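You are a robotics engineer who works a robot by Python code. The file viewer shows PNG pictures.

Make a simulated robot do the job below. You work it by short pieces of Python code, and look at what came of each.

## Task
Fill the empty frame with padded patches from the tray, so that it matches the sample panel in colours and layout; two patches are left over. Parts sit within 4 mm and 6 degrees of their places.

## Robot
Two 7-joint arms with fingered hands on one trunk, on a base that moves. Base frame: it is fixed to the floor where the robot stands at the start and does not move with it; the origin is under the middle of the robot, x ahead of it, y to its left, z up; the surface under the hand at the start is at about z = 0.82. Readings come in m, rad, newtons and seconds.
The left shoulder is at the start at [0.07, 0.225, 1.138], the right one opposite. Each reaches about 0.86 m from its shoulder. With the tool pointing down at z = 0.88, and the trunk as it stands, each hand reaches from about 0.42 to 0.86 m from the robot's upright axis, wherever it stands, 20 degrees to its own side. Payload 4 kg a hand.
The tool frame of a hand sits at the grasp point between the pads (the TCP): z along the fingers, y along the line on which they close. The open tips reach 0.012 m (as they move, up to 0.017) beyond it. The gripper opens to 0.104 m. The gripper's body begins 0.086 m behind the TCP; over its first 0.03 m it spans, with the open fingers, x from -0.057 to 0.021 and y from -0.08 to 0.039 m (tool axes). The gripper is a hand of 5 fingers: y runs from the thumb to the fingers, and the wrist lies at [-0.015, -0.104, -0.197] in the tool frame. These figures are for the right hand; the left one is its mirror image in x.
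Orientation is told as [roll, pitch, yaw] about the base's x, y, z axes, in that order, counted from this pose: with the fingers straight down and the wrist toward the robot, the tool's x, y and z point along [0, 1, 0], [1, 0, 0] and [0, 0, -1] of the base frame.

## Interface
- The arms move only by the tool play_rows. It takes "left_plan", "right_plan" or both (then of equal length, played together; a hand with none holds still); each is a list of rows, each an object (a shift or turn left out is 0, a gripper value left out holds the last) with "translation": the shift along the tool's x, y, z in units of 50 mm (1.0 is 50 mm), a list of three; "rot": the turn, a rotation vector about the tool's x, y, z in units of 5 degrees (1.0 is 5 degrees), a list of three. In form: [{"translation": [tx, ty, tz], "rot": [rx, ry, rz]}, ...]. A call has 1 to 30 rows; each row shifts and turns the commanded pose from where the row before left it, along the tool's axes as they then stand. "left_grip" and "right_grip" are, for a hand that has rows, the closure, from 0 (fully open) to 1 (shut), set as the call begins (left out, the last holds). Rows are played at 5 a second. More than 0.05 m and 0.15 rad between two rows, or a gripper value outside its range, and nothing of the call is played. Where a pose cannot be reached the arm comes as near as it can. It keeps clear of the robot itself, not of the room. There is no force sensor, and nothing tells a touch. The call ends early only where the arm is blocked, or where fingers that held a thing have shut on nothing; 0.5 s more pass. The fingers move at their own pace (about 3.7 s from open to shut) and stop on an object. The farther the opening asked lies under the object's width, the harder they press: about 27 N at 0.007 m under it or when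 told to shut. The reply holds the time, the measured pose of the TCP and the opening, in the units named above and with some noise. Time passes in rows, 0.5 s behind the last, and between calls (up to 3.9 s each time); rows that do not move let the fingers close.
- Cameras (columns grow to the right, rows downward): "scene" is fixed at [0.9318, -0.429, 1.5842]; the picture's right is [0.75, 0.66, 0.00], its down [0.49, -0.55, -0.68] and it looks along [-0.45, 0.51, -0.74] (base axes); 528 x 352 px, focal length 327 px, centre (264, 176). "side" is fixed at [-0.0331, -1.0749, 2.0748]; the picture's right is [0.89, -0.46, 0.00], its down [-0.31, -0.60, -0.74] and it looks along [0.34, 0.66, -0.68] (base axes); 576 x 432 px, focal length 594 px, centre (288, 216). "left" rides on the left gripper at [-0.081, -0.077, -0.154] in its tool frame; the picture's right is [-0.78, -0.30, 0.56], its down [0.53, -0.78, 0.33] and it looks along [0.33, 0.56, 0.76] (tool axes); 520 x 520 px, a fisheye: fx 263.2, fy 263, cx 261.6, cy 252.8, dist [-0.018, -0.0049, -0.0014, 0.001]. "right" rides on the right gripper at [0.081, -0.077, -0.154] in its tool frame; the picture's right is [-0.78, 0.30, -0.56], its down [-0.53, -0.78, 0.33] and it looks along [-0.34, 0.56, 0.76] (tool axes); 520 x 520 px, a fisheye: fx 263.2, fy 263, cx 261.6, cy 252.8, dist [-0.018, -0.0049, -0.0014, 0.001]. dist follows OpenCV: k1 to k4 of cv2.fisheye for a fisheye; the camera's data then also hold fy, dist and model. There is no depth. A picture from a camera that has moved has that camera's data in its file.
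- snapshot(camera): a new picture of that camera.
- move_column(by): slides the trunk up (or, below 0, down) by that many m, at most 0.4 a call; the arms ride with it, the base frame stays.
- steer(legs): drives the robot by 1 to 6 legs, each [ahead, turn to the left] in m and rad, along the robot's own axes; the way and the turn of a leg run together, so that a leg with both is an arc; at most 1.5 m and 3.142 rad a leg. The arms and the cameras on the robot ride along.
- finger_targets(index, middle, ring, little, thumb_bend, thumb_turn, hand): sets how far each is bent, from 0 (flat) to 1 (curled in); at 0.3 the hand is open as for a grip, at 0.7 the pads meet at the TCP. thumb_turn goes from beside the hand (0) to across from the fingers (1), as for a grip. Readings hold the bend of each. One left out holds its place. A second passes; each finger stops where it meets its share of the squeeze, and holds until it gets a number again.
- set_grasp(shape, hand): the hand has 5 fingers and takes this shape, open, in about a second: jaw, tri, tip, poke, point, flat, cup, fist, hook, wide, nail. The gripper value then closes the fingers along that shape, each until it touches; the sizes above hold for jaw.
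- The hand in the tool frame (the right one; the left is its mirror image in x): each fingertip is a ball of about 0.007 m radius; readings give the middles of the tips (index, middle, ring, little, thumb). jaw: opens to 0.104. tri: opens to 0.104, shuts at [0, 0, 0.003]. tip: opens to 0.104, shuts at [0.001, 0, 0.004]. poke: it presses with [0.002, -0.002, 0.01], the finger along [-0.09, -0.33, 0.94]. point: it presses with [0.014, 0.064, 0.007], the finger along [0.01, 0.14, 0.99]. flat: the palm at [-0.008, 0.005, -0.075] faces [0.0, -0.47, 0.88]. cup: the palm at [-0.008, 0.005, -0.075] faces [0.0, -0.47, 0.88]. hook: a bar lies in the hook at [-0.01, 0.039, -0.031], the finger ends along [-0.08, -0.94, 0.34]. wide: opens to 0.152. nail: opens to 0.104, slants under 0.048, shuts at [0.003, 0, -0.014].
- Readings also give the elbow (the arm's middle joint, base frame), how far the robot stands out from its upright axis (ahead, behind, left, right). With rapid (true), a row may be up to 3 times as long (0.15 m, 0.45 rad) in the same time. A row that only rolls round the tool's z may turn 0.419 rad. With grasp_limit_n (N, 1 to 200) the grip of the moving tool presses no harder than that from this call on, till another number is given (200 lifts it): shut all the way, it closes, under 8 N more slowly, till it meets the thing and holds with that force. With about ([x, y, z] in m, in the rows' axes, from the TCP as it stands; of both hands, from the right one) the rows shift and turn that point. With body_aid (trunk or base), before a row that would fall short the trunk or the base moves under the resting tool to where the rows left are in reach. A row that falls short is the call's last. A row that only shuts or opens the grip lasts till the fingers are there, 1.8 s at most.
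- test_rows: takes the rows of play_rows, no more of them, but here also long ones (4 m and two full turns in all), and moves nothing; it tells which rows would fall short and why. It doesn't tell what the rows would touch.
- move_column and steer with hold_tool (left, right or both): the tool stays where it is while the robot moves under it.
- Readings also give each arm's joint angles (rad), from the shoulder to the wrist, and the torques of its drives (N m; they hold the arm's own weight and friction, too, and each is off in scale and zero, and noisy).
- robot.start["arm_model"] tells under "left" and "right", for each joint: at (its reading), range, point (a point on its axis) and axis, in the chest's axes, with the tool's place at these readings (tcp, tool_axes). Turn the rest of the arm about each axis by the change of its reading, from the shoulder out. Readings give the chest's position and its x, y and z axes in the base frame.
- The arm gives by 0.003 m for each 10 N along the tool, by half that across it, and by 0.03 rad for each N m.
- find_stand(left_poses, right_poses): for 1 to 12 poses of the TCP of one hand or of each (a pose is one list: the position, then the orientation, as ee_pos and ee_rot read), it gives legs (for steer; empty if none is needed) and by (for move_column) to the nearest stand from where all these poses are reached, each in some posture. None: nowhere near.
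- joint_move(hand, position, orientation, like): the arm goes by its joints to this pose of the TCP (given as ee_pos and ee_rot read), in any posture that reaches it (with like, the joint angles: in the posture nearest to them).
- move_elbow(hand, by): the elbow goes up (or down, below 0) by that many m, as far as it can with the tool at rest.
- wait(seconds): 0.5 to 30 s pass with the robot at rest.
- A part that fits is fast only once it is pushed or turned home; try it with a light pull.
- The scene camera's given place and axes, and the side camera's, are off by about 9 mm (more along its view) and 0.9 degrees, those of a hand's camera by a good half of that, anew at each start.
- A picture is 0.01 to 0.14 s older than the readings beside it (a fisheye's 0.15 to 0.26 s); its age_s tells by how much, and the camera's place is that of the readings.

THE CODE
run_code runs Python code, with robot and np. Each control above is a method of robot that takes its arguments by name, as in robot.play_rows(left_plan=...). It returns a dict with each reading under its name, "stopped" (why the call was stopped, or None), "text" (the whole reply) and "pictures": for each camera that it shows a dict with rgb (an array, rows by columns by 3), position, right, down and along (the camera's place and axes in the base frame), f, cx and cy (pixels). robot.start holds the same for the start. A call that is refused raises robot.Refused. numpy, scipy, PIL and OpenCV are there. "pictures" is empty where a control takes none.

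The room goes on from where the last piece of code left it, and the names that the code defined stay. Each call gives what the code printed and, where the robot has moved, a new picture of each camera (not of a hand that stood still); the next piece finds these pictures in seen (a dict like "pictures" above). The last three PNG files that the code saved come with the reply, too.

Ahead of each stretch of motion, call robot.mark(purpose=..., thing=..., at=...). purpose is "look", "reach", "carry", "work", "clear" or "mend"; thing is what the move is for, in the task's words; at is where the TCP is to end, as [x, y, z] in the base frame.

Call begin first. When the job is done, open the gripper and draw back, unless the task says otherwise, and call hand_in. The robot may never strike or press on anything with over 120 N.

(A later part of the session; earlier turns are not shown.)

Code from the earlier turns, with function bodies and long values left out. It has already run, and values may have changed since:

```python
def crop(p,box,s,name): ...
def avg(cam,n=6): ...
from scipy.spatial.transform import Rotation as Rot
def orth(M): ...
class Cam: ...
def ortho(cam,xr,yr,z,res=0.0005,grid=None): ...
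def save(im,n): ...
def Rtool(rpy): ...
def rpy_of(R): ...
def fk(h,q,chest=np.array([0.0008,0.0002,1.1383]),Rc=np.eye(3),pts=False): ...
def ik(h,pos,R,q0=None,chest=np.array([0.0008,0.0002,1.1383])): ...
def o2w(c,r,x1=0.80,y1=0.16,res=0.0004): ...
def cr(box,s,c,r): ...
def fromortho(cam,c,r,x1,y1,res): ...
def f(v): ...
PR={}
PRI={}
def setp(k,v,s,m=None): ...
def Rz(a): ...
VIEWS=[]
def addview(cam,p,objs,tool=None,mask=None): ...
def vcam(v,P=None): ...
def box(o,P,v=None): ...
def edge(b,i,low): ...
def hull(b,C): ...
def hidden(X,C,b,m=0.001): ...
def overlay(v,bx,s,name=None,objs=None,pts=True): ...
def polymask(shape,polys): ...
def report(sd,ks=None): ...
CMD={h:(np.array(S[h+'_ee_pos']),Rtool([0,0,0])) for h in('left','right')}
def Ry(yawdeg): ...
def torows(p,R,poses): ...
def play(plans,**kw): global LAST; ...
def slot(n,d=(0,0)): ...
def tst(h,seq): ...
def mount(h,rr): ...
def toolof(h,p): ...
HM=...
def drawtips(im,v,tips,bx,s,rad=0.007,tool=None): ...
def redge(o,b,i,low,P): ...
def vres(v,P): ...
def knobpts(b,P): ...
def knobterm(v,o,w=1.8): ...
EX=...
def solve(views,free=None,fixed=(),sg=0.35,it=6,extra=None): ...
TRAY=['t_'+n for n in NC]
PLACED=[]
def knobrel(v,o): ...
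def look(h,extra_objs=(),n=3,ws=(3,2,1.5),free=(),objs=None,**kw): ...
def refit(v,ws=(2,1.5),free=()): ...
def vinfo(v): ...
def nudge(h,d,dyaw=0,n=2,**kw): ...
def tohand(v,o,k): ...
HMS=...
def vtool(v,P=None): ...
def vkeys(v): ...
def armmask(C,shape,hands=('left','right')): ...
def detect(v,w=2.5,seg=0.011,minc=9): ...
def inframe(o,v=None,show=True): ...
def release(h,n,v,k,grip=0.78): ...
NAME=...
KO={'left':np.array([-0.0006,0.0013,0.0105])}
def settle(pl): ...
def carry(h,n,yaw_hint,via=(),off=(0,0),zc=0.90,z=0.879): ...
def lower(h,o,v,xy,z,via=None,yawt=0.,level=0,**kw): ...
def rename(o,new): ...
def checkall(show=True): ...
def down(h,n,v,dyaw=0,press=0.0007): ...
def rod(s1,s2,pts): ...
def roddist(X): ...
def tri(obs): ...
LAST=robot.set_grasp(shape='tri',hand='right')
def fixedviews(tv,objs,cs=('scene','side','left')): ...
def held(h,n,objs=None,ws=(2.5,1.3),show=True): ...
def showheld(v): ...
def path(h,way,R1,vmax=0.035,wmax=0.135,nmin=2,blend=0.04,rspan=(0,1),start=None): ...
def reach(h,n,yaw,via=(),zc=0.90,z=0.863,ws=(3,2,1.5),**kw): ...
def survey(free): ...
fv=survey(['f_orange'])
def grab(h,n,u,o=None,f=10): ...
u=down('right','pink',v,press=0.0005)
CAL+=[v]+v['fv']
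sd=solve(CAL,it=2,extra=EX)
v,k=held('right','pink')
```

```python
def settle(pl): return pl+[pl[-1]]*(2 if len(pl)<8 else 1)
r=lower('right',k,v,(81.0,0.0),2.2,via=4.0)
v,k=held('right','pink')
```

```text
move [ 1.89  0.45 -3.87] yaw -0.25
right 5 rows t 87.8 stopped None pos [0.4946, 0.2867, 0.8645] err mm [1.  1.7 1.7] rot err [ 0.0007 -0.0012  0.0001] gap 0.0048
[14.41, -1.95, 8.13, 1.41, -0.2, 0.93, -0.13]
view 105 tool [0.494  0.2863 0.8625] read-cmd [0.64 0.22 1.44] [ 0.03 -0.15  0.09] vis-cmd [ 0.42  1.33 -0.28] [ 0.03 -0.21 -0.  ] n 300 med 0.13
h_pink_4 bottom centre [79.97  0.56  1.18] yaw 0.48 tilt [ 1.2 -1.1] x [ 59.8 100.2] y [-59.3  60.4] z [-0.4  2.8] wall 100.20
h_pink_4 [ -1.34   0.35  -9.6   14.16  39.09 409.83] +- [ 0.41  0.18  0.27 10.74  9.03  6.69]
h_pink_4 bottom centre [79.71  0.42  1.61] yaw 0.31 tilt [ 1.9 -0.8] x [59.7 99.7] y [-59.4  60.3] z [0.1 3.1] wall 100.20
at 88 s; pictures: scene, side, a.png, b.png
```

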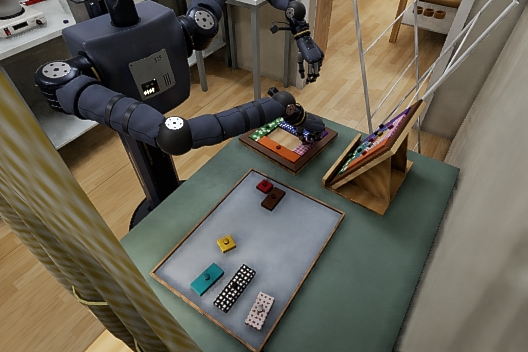

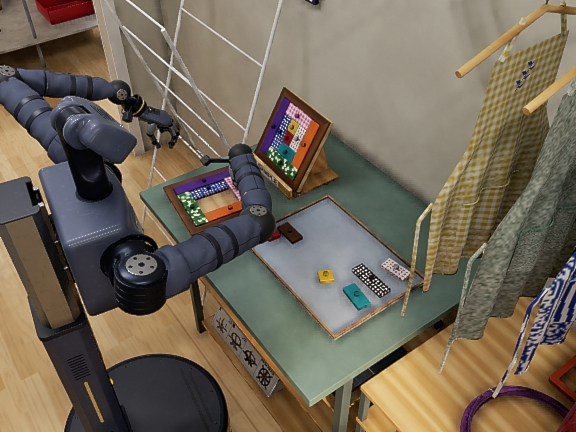

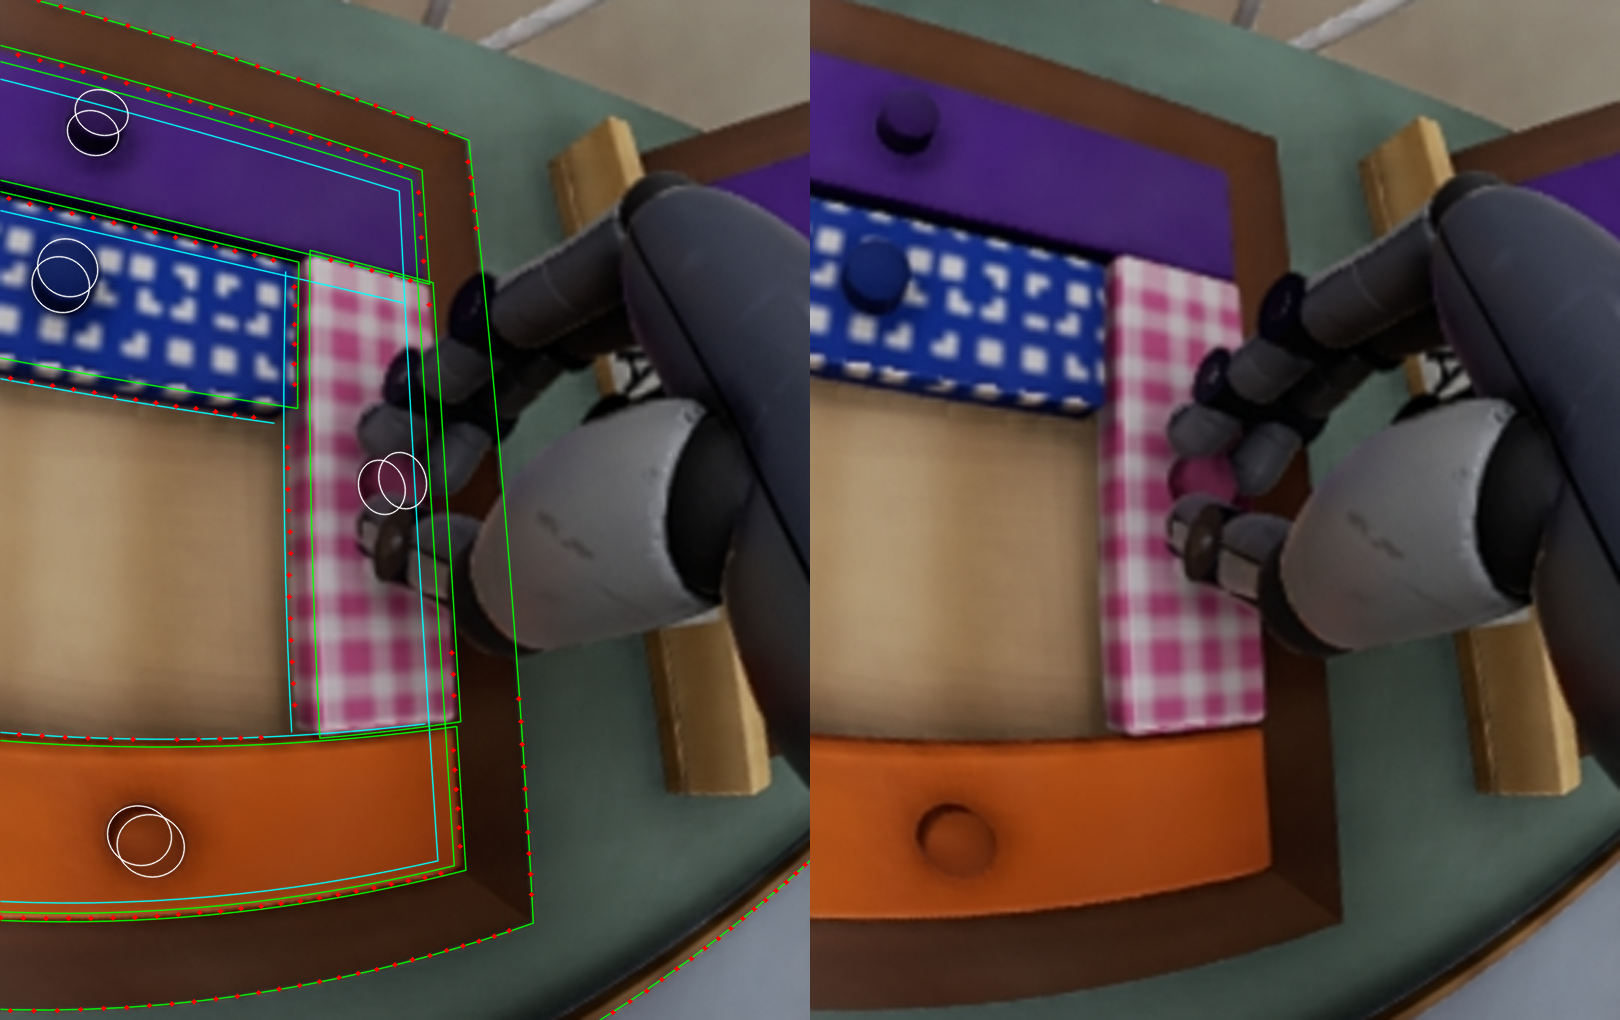

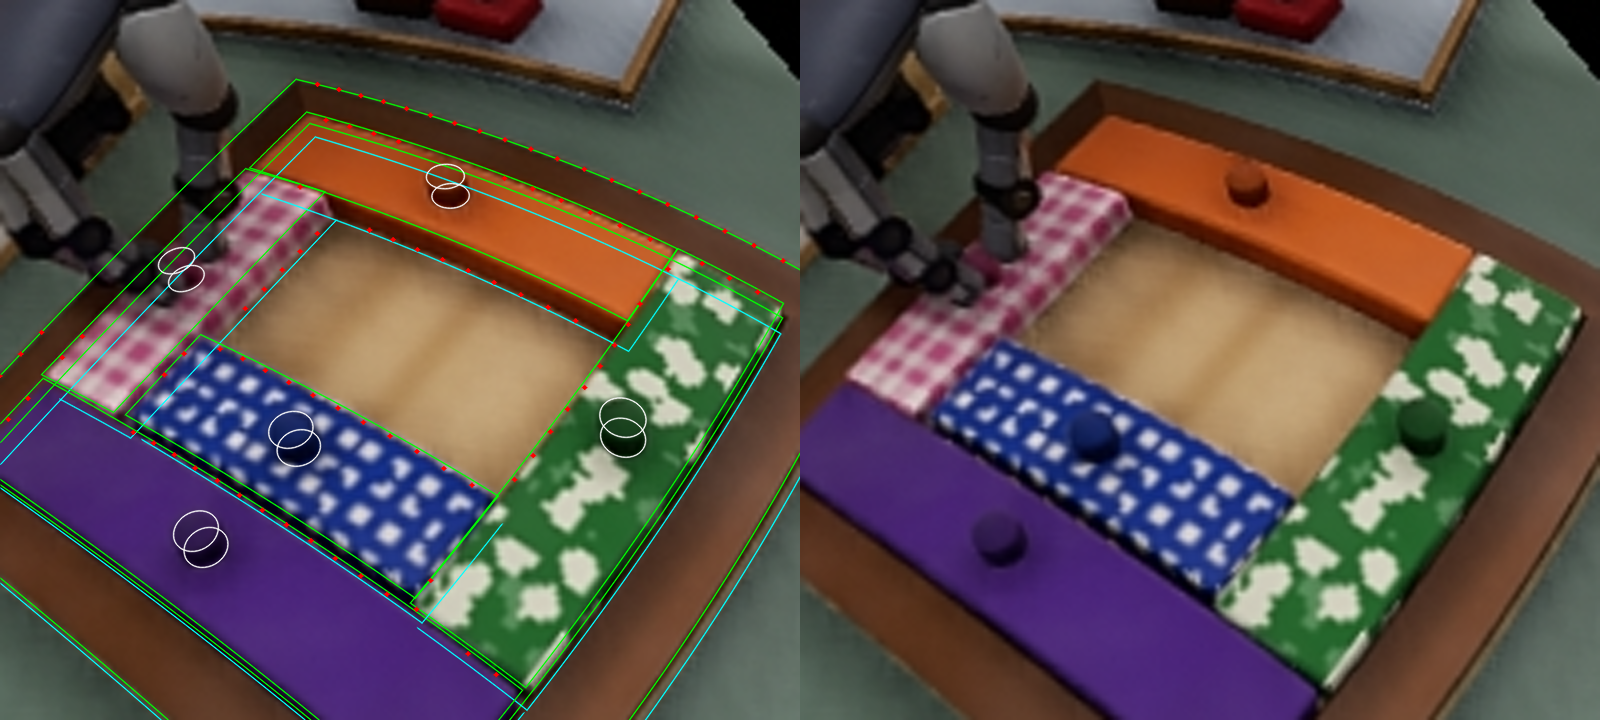

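```python
u=release('right','pink',v,k,0.73)
def reach2(h,n,yaw,grip,via=(),zc=0.90,z=0.863):
    a,Ra=CMD[h]; play({h:[(a+[0,0,.003],Ra),(a+[0,0,.010],Ra)]})
    a,Ra=CMD[h]; b=PR['t_'+n][:2]-(Ry(yaw)@KO[h])[:2]-[.0012,0]
    robot.mark(purpose='reach',thing=NAME[n],at=[float(b[0]),float(b[1]),0.851])
    pl=path(h,[np.r_[a[:2],zc]]+[np.r_[w,zc] for w in via]+[np.r_[b,zc],np.r_[b,z]],Ry(yaw),vmax=.04,blend=.025 if not via else .08,rspan=(.03,.93))
    r=play({h:settle(pl)},**{h+'_grip':grip}); print(r[h+'_joint torques'])
    v=look(h); print('knob',knobrel(v,'t_'+n)); overlay(v,(120,150,390,490),3,'a.png'); return v
KO['right']=np.array([0.0004,0.0008,0.0098])
v=reach2('right','yellow',46,0.79)
fv=survey(['f_pink'])
```

```text
right 1 rows t 89.4 stopped None pos [0.4952, 0.2861, 0.8645] err mm [1.6 1.1 1.7] rot err [-0.0013 -0.0012  0.0001] gap 0.0285
view 109 tool [0.495  0.2863 0.8625] read-cmd [1.93 1.75 1.4 ] [ 0.17 -0.23  0.01] vis-cmd [ 1.39  1.32 -0.25] [ 0.05 -0.26 -0.03] n 291 med 0.12
f_pink bottom centre [79.76  0.5   0.  ] yaw 0.13 tilt [0. 0.] x [59.9 99.6] y [-59.3  60.3] z [0. 0.] wall 100.20
right 2 rows t 90.2 stopped None pos [0.495, 0.2858, 0.8734] err mm [1.4 0.8 0.6] rot err [-0.0013 -0.0032  0.0001] gap 0.0285
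right 18 rows t 94.3 stopped None pos [0.5603, -0.1588, 0.8649] err mm [-0.3  0.5  1.9] rot err [0.     0.     0.0061] gap 0.021
[12.06, 0.34, 9.03, 2.62, 0.02, 0.75, 0.01]
view 110 tool [ 0.5619 -0.1596  0.8635] read-cmd [-0.29 -0.18  1.33] [-0.    0.03  0.34] vis-cmd [ 1.3  -0.32  0.52] [ 0.07 -0.16  0.26] n 209 med 0.13
knob [0.0007 0.0009 0.0224]
scene fin:0/9.00 fout:23/0.07 tin:59/0.09 t_yellow:1/0.24 t_red:2/0.17 t_white:9/0.17 t_teal:16/0.05 t_brown:12/0.12 t_black:22/0.16 f_green:7/0.11 f_purple:8/0.06 f_blue:7/0.09 f_orange:6/0.16 f_pink:4/0.08
side fin:0/9.00 fout:25/0.04 tin:69/0.04 t_yellow:0/9.00 t_red:3/0.29 t_white:9/0.21 t_teal:12/0.04 t_brown:2/0.11 t_black:15/0.12 f_green:7/0.11 f_purple:9/0.18 f_blue:8/0.12 f_orange:7/0.12 f_pink:7/0.21
left fin:0/9.00 fout:41/0.03 tin:25/0.09 t_yellow:0/9.00 t_red:3/0.22 t_white:1/0.27 t_teal:0/9.00 t_brown:5/0.24 t_black:1/0.43 f_green:14/0.16 f_purple:20/0.20 f_blue:12/0.29 f_orange:21/0.15 f_pink:12/0.20
f_pink bottom centre [80.31  0.09  0.  ] yaw 0.25 tilt [0. 0.] x [ 60.4 100.3] y [-59.7  59.9] z [0. 0.] wall 100.20
at 94 s; pictures: scene, right, side, a.png, b.png
```

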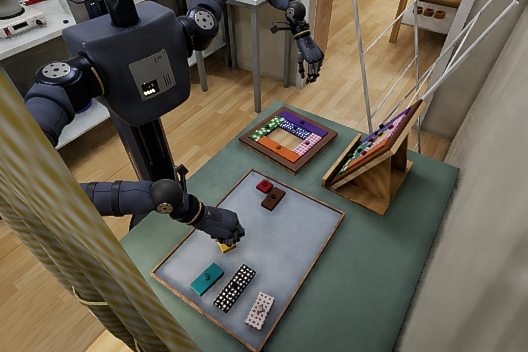

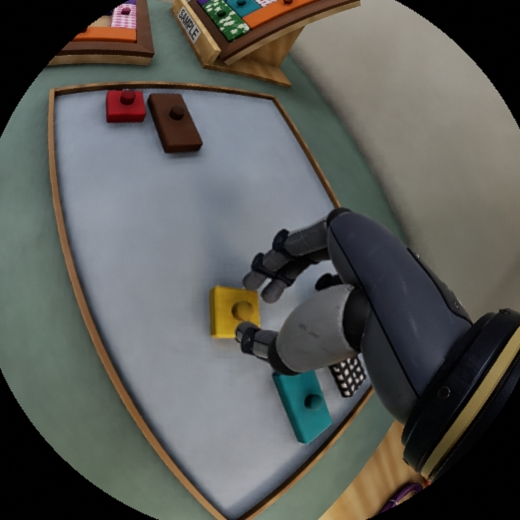

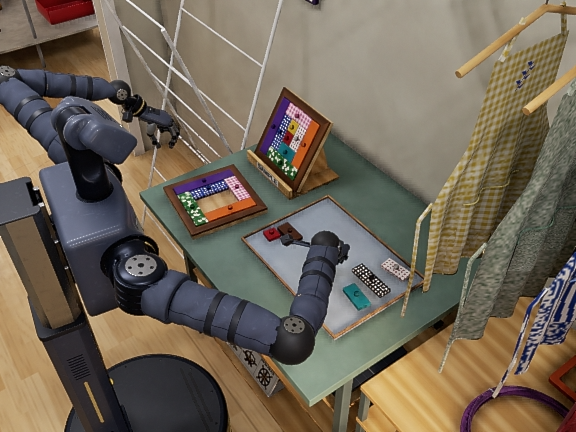

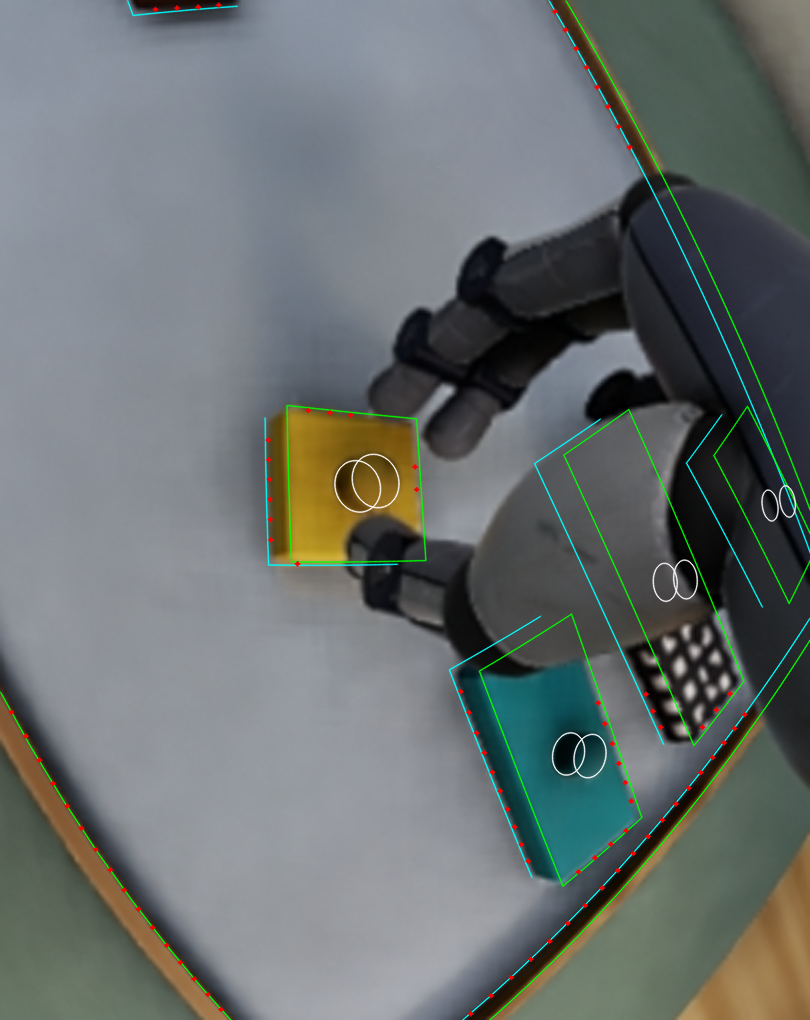

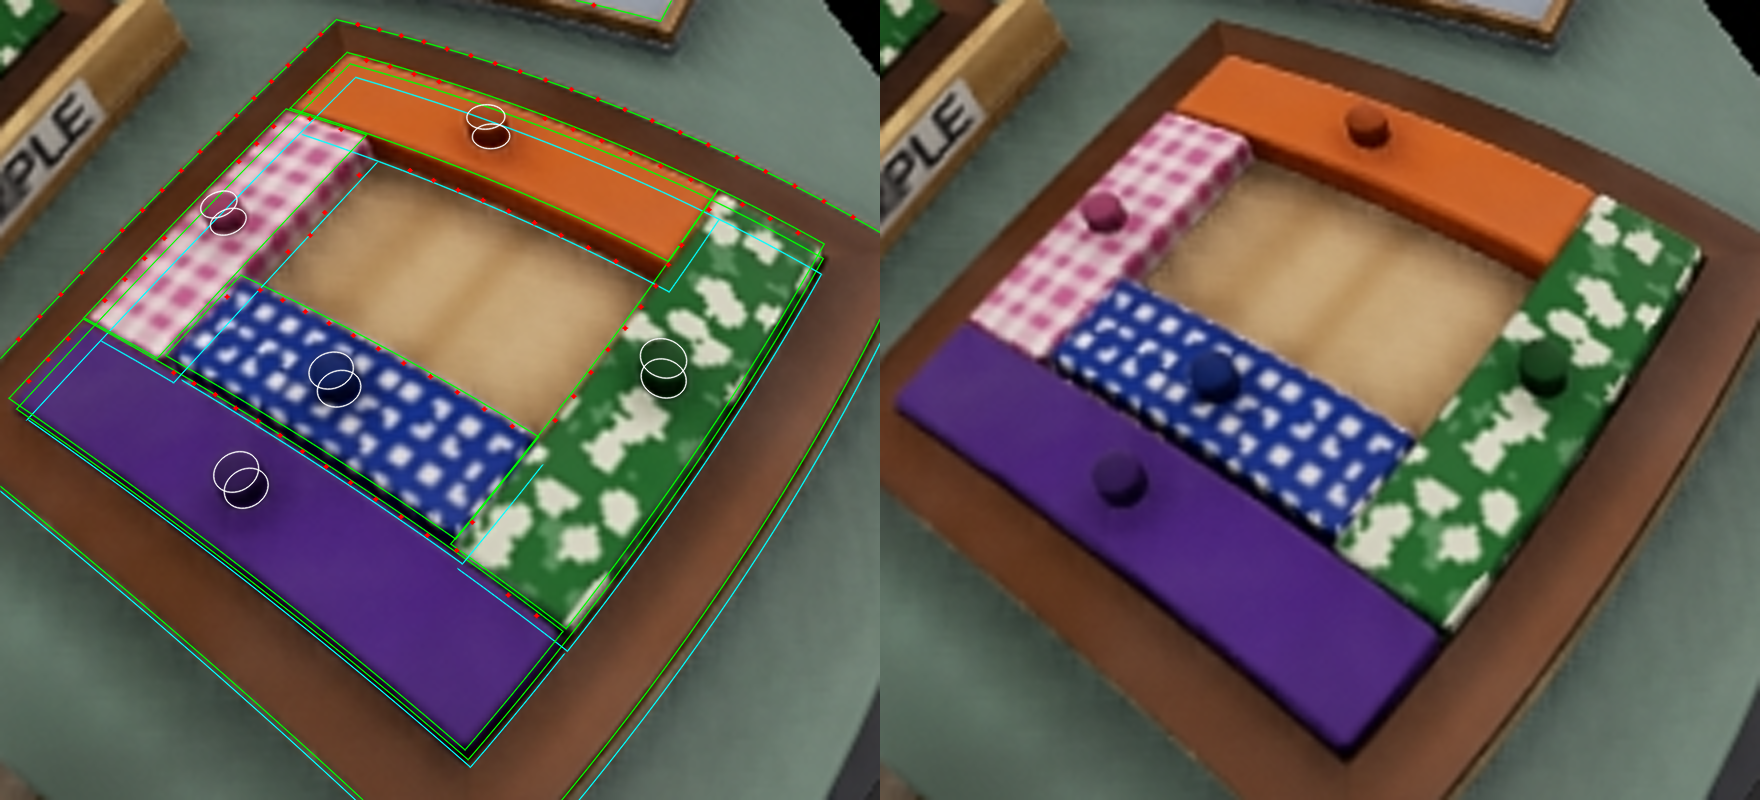

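```python
u=down('right','yellow',v,press=0.0005)
assert np.abs(knobrel(u,'t_yellow')-KO['right']).max()<0.002
HMS['right']=polymask((520,520),[[(520,300),(475,315),(420,245),(365,207),(335,202),(322,220),(290,234),(274,236),(265,258),(247,261),(243,281),(235,287),(237,302),(243,304),(240,314),(235,320),(238,336),(245,349),(264,356),(288,373),(330,368),(358,360),(395,425),(400,460),(430,495),(520,400)]])
v=grab('right','yellow',u)
v,k=carry('right','yellow',66,via=[(0.49,0.08)],off=(-5,-7),z=0.870)
```

```text
right 4 rows t 95.2 stopped None pos [0.5577, -0.1588, 0.8514] err mm [-2.7  0.2  1.5] rot err [ 0.     -0.001  -0.0049] gap 0.0215
[11.51, 1.54, 8.04, 2.74, 0.05, 0.53, -0.01] [[0.009, 0.0182, 0.004], [-0.0087, 0.0187, 0.0037], [-0.0255, -0.007, -0.0545], [-0.036, -0.0085, -0.0611], [-0.0003, -0.0178, 0.0039]]
view 114 tool [ 0.5599 -0.1587  0.8502] read-cmd [-1.5   0.39  2.12] [ 0.02 -0.06 -0.18] vis-cmd [-0.56  0.33  0.33] [ 0.1  -0.19 -0.22] n 198 med 0.13
knob [-0.0014  0.0017  0.0091]
right 4 rows t 96.6 stopped None pos [0.5577, -0.1593, 0.8505] err mm [-2.7 -0.3  0.6] rot err [-0.001   0.003  -0.0049] gap 0.0166
[[0.0079, 0.0152, 0.0031], [-0.009, 0.0144, 0.003], [-0.0251, -0.0053, -0.0605], [-0.0371, -0.0082, -0.0655], [0.0004, -0.0129, 0.004]] [11.76, -0.11, 8.37, 2.29, 0.04, 0.76, -0.02]
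span 0.027700000000000002
view 115 tool [ 0.5587 -0.1595  0.8501] read-cmd [-3.01  0.93  2.36] [-0.08  0.13 -0.17] vis-cmd [-1.76 -0.45  0.17] [-0.05 -0.1  -0.22] n 191 med 0.12
view 115 tool [ 0.5587 -0.1595  0.8501] read-cmd [-3.01  0.93  2.36] [-0.08  0.13 -0.17] vis-cmd [-1.76 -0.45  0.17] [-0.05 -0.1  -0.22] n 197 med 0.11
h_yellow_0 [    1.47    -0.71    -8.95     1.21     3.44 -1297.8 ] +- [ 1.93  0.56  0.2   5.    5.   13.09]
Traceback (most recent call last):
  File "code62", line 5, in <module>
    v=grab('right','yellow',u)
  File "code57", line 10, in grab
    assert 0.018<span<0.0235
           ^^^^^^^^^^^^^^^^^
AssertionError
at 97 s; pictures: scene, right, side, c.png
```

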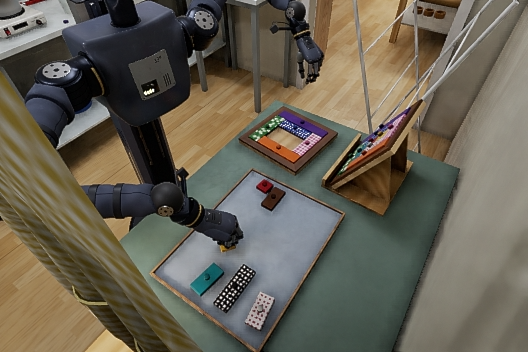

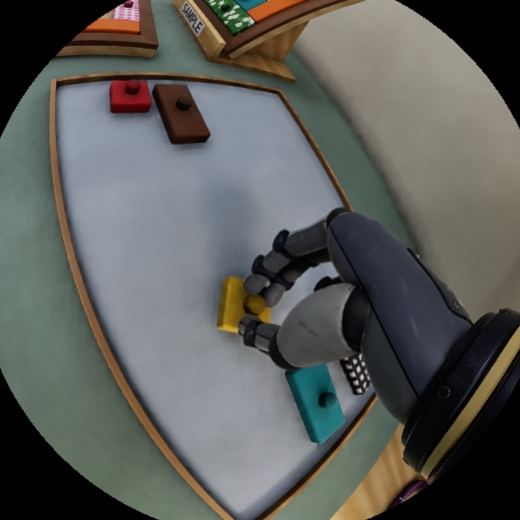

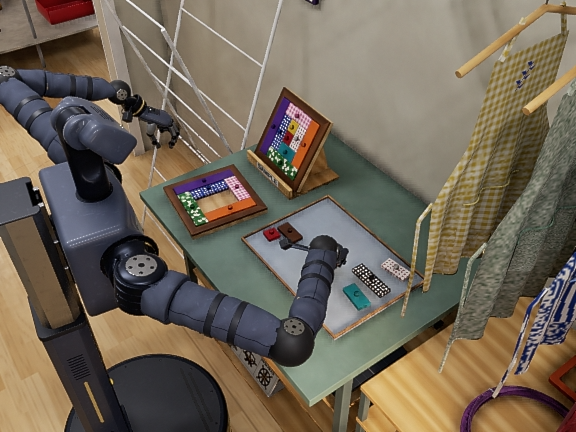

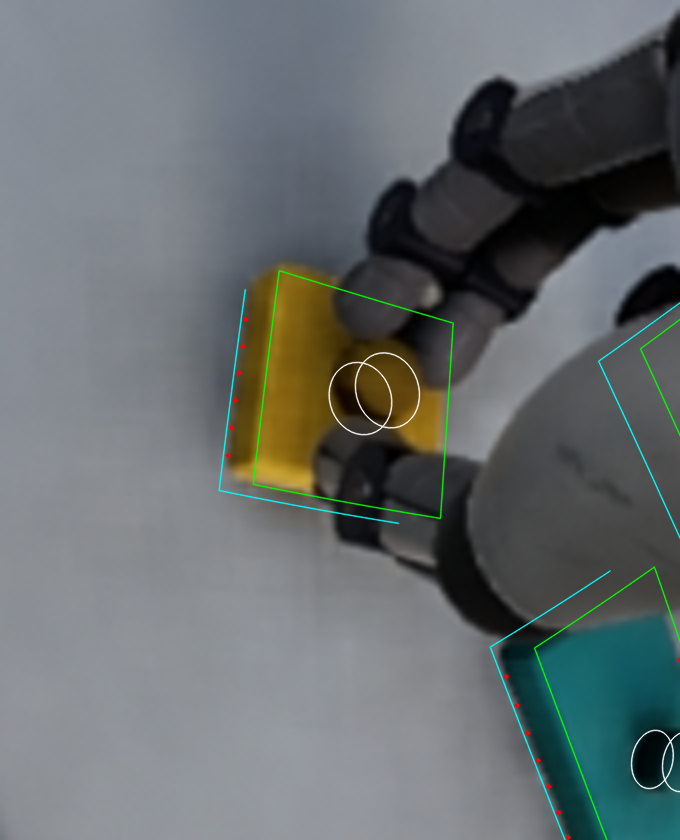

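```python
p,R=CMD['right']; r=play({'right':[(p+[0,0,.0005],R)]*4},right_grip=1.0); print(r['right_fingertips'],r['right_joint torques'])
def regrab(h,n):
    T=np.array(LAST[h+'_fingertips']); span=T[:2,1].mean()-T[4,1]; print('span',span)
    k='h_%s_0'%n; v=look(h); PR[k][2]=PR['geo'][2]+PR['geo'][3]-vtool(v)[0][2]; PR[k][0]=(T[:2,1].mean()+T[4,1])/2+0.002
    setp(k,PR[k],[.002,.002,.0002,.005,.005,.1]); v['objs'].append(k); refit(v,(3,2,1.5),[k]); report(v['sd'],[k]); bx=(200,250,300,360)
    save(np.hstack([overlay(v,bx,7),overlay(v,bx,7,objs=[],pts=False)]),'c.png'); return v
v=regrab('right','yellow')
```

```text
right 4 rows t 97.9 stopped None pos [0.5586, -0.1576, 0.8514] err mm [-1.8  1.4  1. ] rot err [-0.001   0.002  -0.0049] gap 0.0137
[[0.0072, 0.0146, 0.003], [-0.0083, 0.0119, 0.0034], [-0.0251, -0.005, -0.0653], [-0.0375, -0.0053, -0.0702], [0.0012, -0.0099, 0.002]] [11.87, 1.82, 8.82, 2.49, 0.03, 0.72, 0.0]
span 0.023150000000000004
view 116 tool [ 0.5597 -0.1587  0.85  ] read-cmd [-0.66  0.87  0.67] [ 0.12 -0.03 -0.17] vis-cmd [-0.76  0.35 -0.34] [ 0.09 -0.17 -0.2 ] n 192 med 0.13
view 116 tool [ 0.5597 -0.1587  0.85  ] read-cmd [-0.66  0.87  0.67] [ 0.12 -0.03 -0.17] vis-cmd [-0.76  0.35 -0.34] [ 0.09 -0.17 -0.2 ] n 201 med 0.13
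h_yellow_0 [    3.06     0.86    -8.94     1.27     3.41 -1360.86] +- [ 0.21  0.14  0.2   4.99  4.99 12.56]
at 98 s; pictures: scene, side, c.png
```

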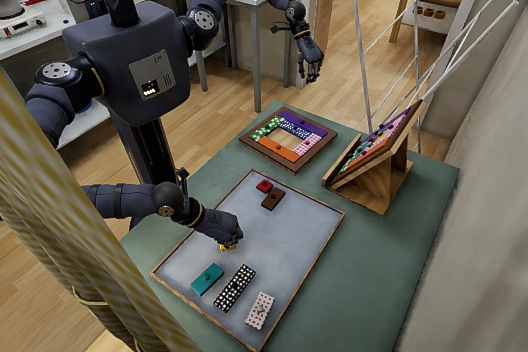

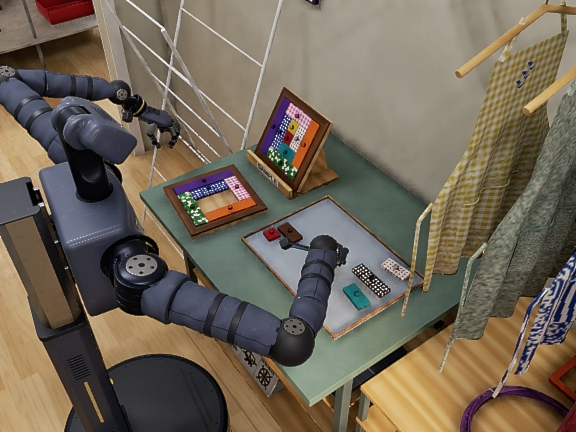

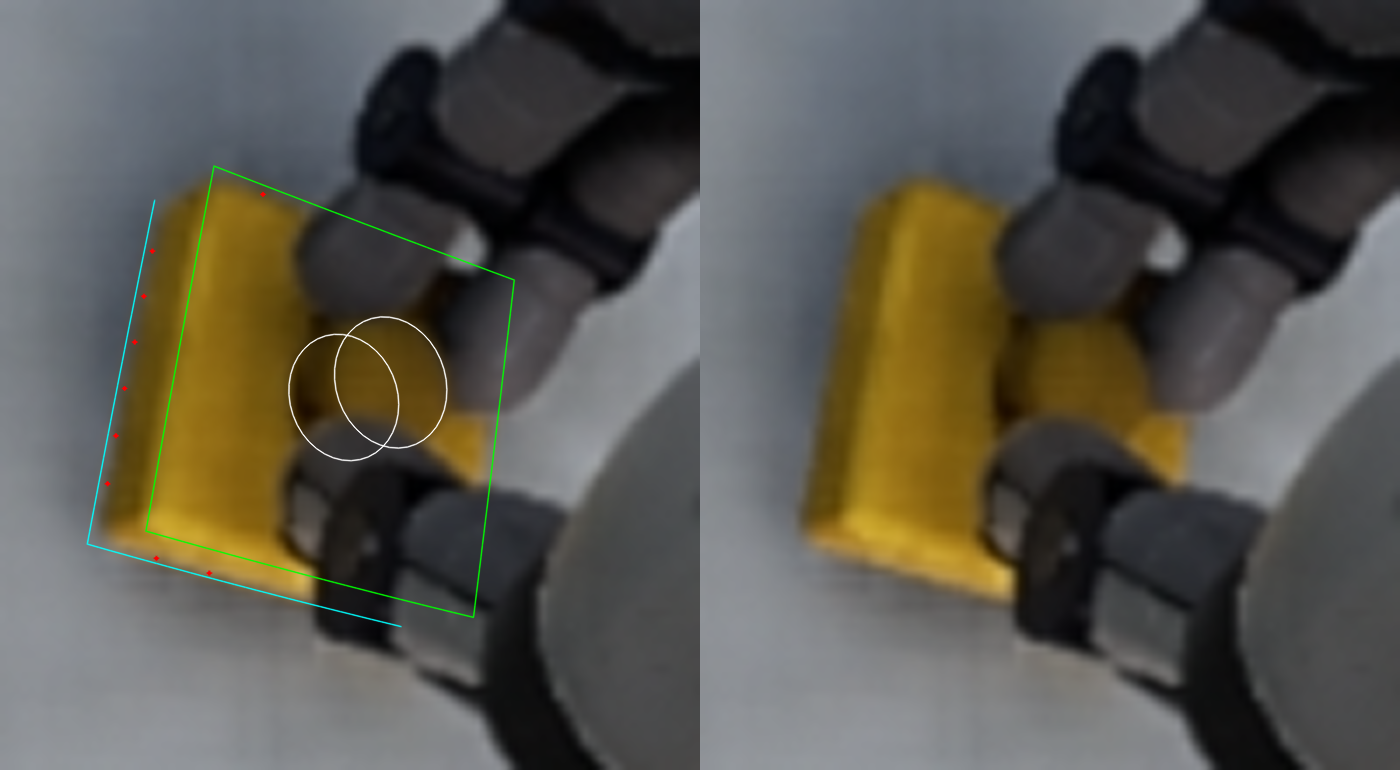

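```python
b=slot('yellow'); robot.mark(purpose='carry',thing=NAME['yellow'],at=[float(b[0]),float(b[1]),0.861])
p,R=CMD['right']; r=play({'right':[(p+[0,0,z],R) for z in(.0005,.0015,.004,.008,.011,.012)]}); print(r['right_fingertips'])
setp('h_yellow_0',PR['h_yellow_0'],[.002,.002,.0005,.02,.02,.1]); v=look('right',['h_yellow_0'],free=['h_yellow_0']); report(v['sd'],['h_yellow_0'])
bx=(200,250,300,360); save(np.hstack([overlay(v,bx,7),overlay(v,bx,7,objs=[],pts=False)]),'c.png')
```

```text
right 6 rows t 99.6 stopped None pos [0.5602, -0.1597, 0.8613] err mm [-0.2 -0.7 -1.1] rot err [ 0.001   0.002  -0.0049] gap 0.0098
[[0.0082, 0.0133, 0.0025], [-0.0093, 0.0107, 0.0035], [-0.0248, -0.0038, -0.0648], [-0.037, -0.0054, -0.0709], [-0.0003, -0.0088, 0.0026]]
view 117 tool [ 0.5608 -0.1589  0.86  ] read-cmd [ 0.71 -0.86 -0.44] [ 0.   -0.02 -0.18] vis-cmd [ 0.42  0.09 -2.36] [ 0.12 -0.14 -0.19] n 204 med 0.13
h_yellow_0 [    2.62     0.85    -8.96     0.82     3.36 -1370.82] +- [ 0.27  0.23  0.47 19.47 19.68 14.67]
at 100 s; pictures: scene, right, side, c.png
```

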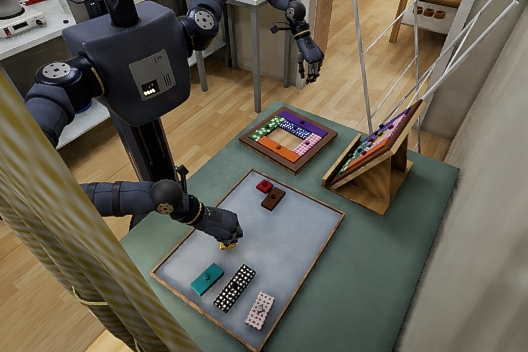

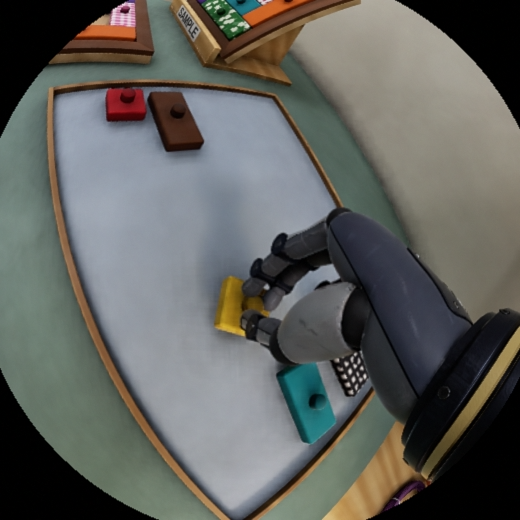

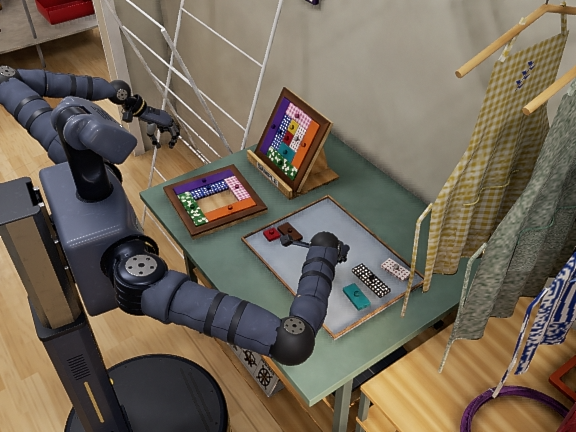

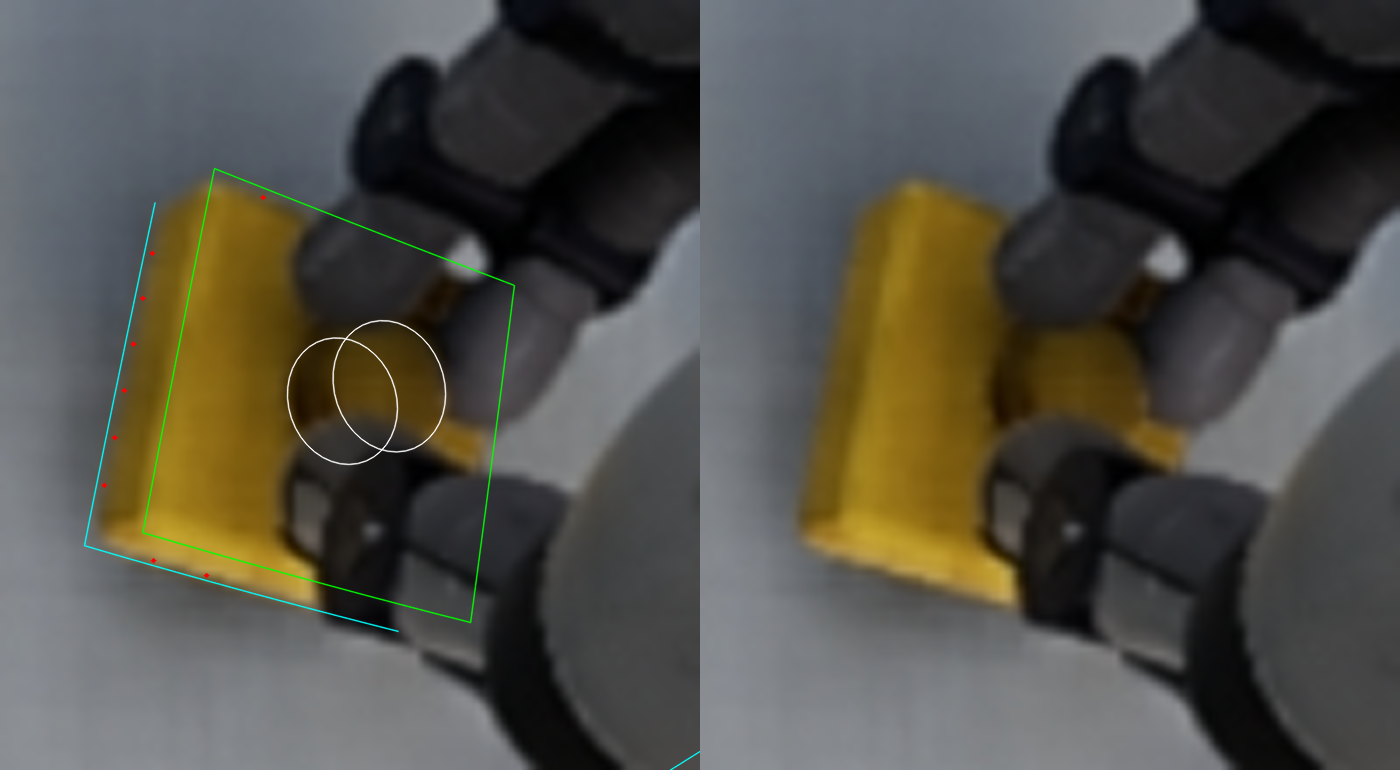

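```python
v,k=carry('right','yellow',75,via=[(0.49,0.08)],off=(-5,-7),z=0.870)
```

```text
yaw 79.60845417726382
right 19 rows t 103.7 stopped None pos [0.4467, 0.2734, 0.87] err mm [-1.8 -1.5  0. ] rot err [-0.003   0.003  -0.0044] gap 0.0098
[[0.0082, 0.0133, 0.0025], [-0.0093, 0.0107, 0.0035], [-0.0248, -0.0038, -0.0648], [-0.037, -0.0054, -0.0709], [-0.0003, -0.0088, 0.0026]] [13.15, -2.31, 8.35, 3.07, 0.01, 0.84, -0.06]
view 118 tool [0.4475 0.2744 0.869 ] read-cmd [-0.96 -0.26  0.14] [-0.03 -0.04 -0.3 ] vis-cmd [-0.99 -0.44 -0.97] [-0.11 -0.   -0.25] n 324 med 0.11
h_yellow_1 bottom centre [34.02 -7.46  8.85] yaw -0.88 tilt [ 0.1 -0. ] x [14. 54.] y [-27.5  12.5] z [8.8 8.9] wall 100.20
h_yellow_1 [    2.67     0.84    -9.03    -2.2     -0.95 -1384.31] +- [ 0.22  0.2   0.33 18.42 19.17 14.15]
h_yellow_1 bottom centre [34.1  -7.41  8.73] yaw -1.02 tilt [-0.1  0.1] x [14.1 54.1] y [-27.5  12.6] z [8.7 8.8] wall 100.20
at 104 s; pictures: scene, right, side, a.png, b.png
```

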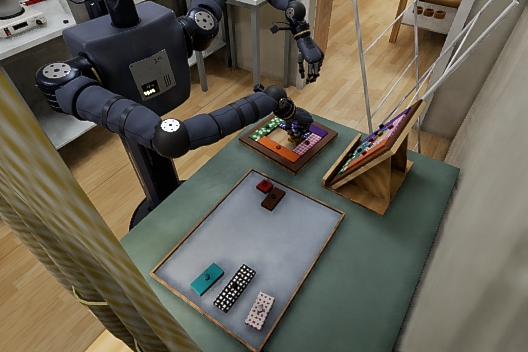

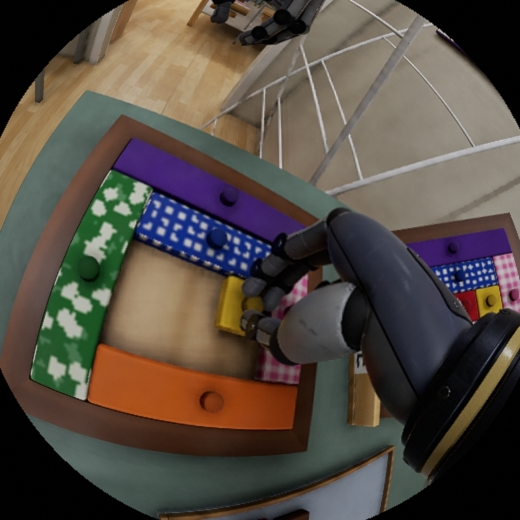

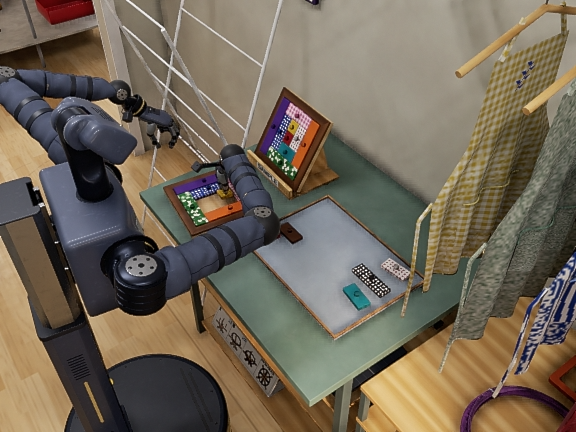

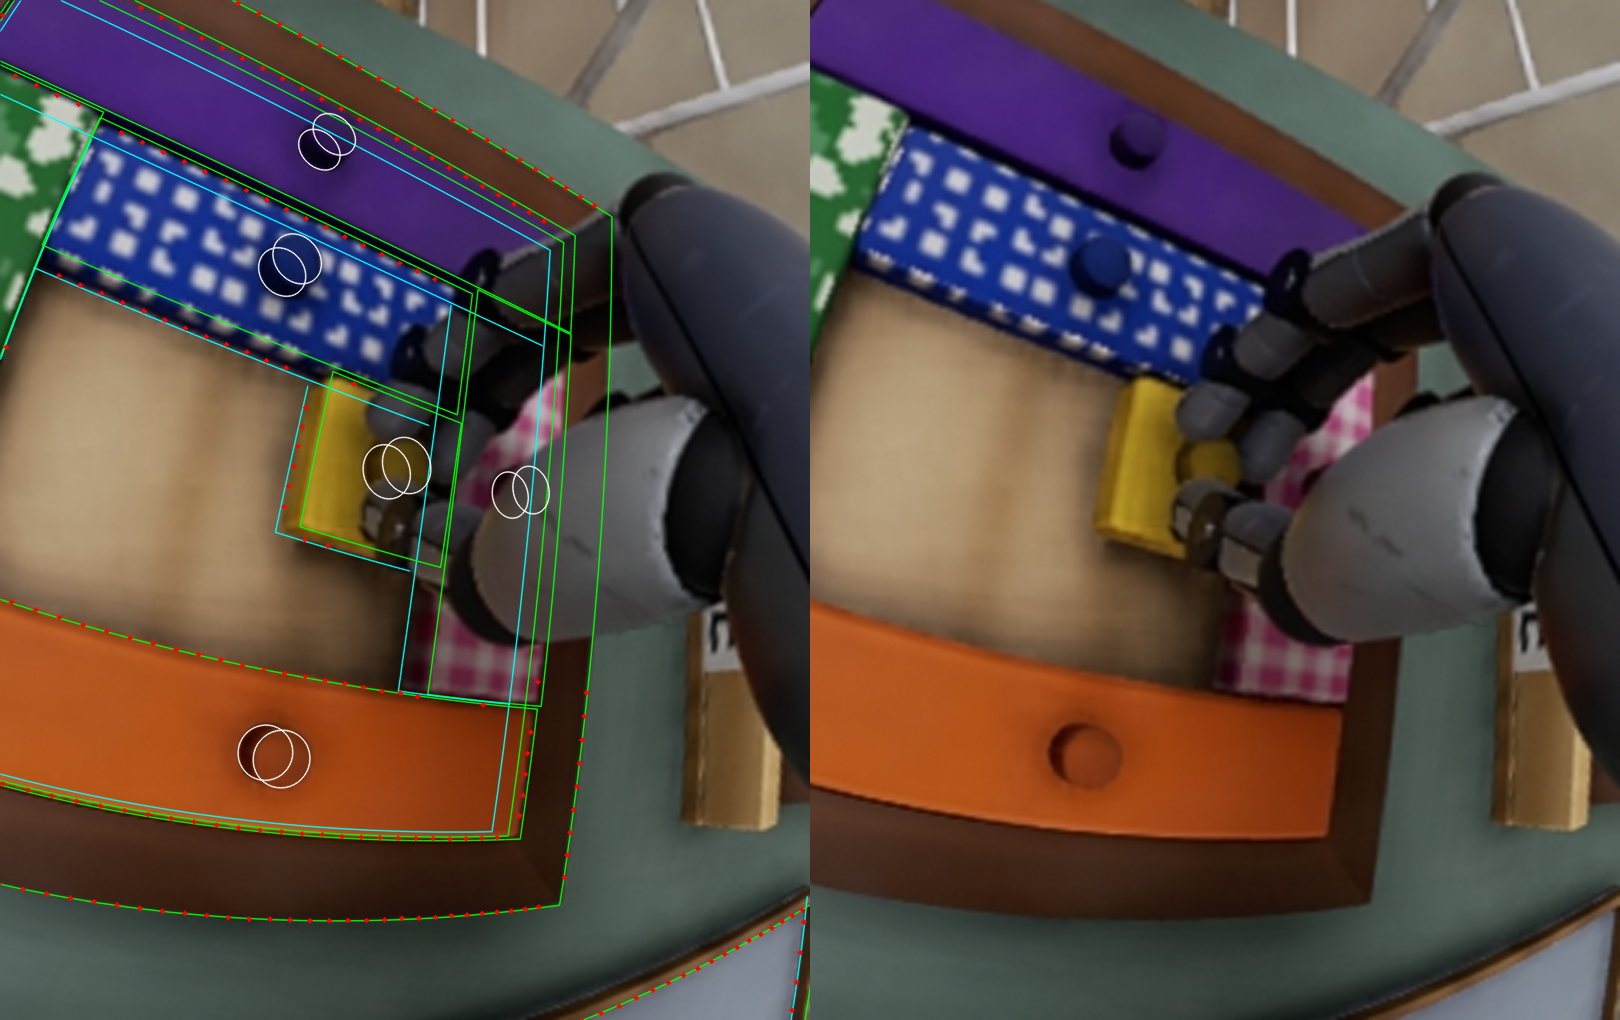

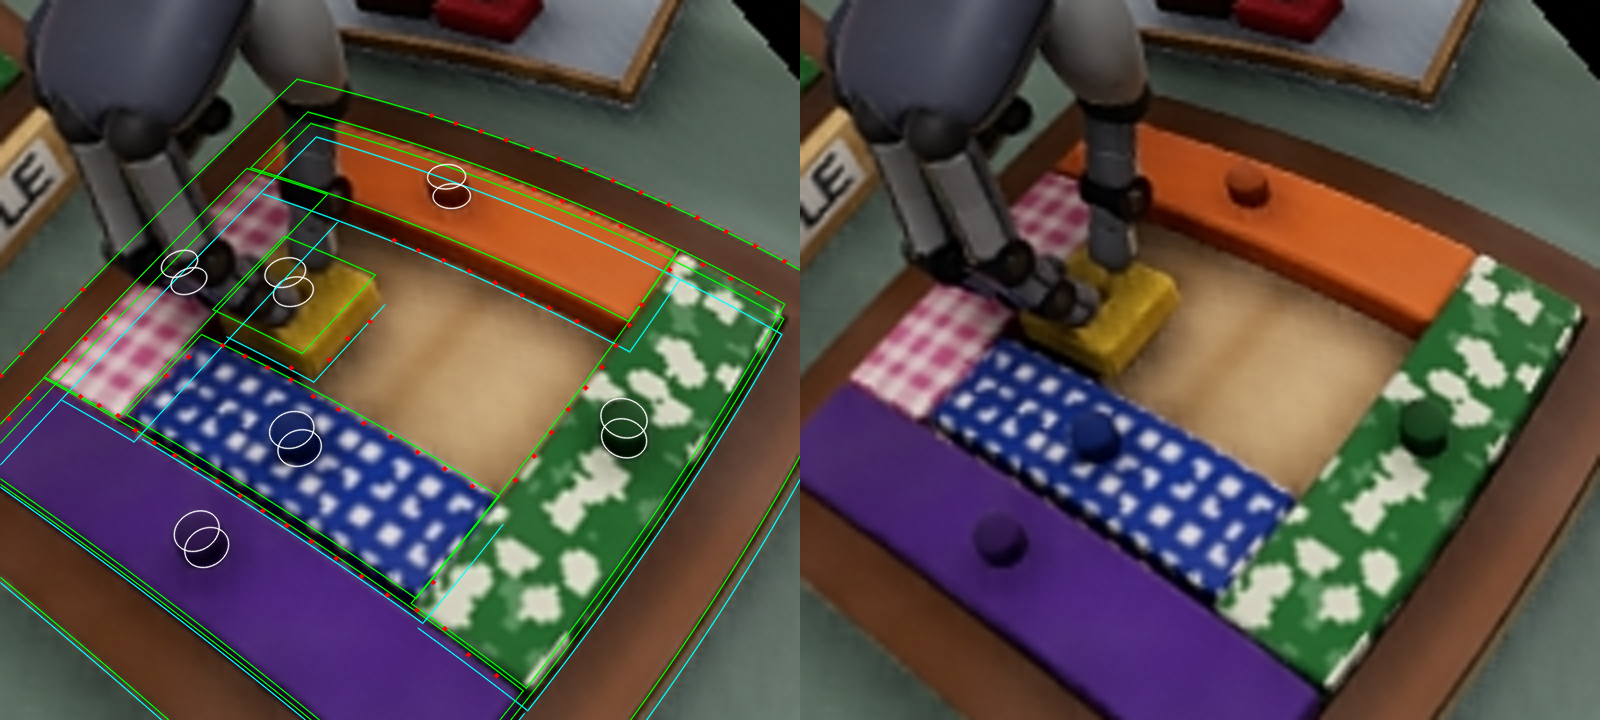

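```python
def slide(h,o,v,pts,yawt=0.,level=0):
    bc,yaw=inframe(o,v,False); p,R=CMD[h]; Q=Rz(PR['frame'][2]); D=Rz(np.radians(yawt-yaw)); c,Rb,_,th=box(o,PR,v)
    if level: D=D@Rot.from_rotvec(np.cross(Rb[:,2],[0,0,1])*level).as_matrix()
    arm=c-Rb[:,2]*th-vtool(v)[0]
    r=play({h:settle([(p+Q@(np.array(q)*1e-3-bc)-(D@arm-arm),D@R) for q in pts])}); print(r[h+'_joint torques']); return r
r=slide('right',k,v,[(36,-5.5,5.5),(38.5,-2.5,3),(39.5,0,2.5),(40.2,1.6,2.2),(41.2,2.0,2.0)])
v,k=held('right','yellow',show=False)
def refitall(v,k,free):
    for o in free: setp(o,PR[o],[.002,.002,.03])
    ks=['v%d'%v['id']]+([k] if k else [])+list(free)
    for w in(3,2,1.3):
        detect(v,w); detect(v['fv'][-1],min(w,1.6)); sd=solve([v]+v['fv'],free=ks,it=4)
    if k: inframe(k,v)
    for o in free: inframe(o)
    showheld(v)
for o in('f_blue',): PR[o+'_a']=PR[o].copy(); PRI[o+'_a']=PRI[o]
for w in CAL:
    if 'f_blue' in w['objs']: w['objs'][w['objs'].index('f_blue')]='f_blue_a'; w['meas']=[(('f_blue_a',)+m[1:] if m[0]=='f_blue' else m) for m in w['meas']]
refitall(v,k,['f_blue'])
```

```text
right 7 rows t 105.1 stopped None pos [0.4534, 0.2847, 0.8647] err mm [-2.1  0.3  1.4] rot err [-0.001   0.005  -0.0062] gap 0.0091
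[14.14, -3.27, 8.69, 1.62, -0.23, 1.47, -0.03]
view 122 tool [0.4538 0.2841 0.8626] read-cmd [-2.14 -0.06  0.66] [-0.23  0.08 -0.22] vis-cmd [-1.66 -0.28 -0.65] [-0.18 -0.01 -0.23] n 299 med 0.11
h_yellow_2 bottom centre [39.22  3.28  2.35] yaw 2.33 tilt [0.2 0.3] x [18.7 59.7] y [-17.2  23.8] z [2.2 2.5] wall 100.20
h_yellow_2 [    3.63     2.29    -9.02     1.84     3.24 -1340.12] +- [ 0.27  0.23  0.38 19.66 19.36 18.16]
h_yellow_2 bottom centre [39.21  3.31  2.33] yaw 2.54 tilt [0.1 0.3] x [18.7 59.8] y [-17.2  23.9] z [2.2 2.5] wall 100.20
h_yellow_2 bottom centre [39.33  3.29  2.36] yaw 1.96 tilt [0.2 0.3] x [19.  59.7] y [-17.1  23.6] z [2.2 2.5] wall 100.20
f_blue bottom centre [-1.32 39.73  0.  ] yaw 1.21 tilt [0. 0.] x [-61.5  58.8] y [18.8 60.7] z [0. 0.] wall 100.20
at 105 s; pictures: scene, right, side, a.png, b.png
```

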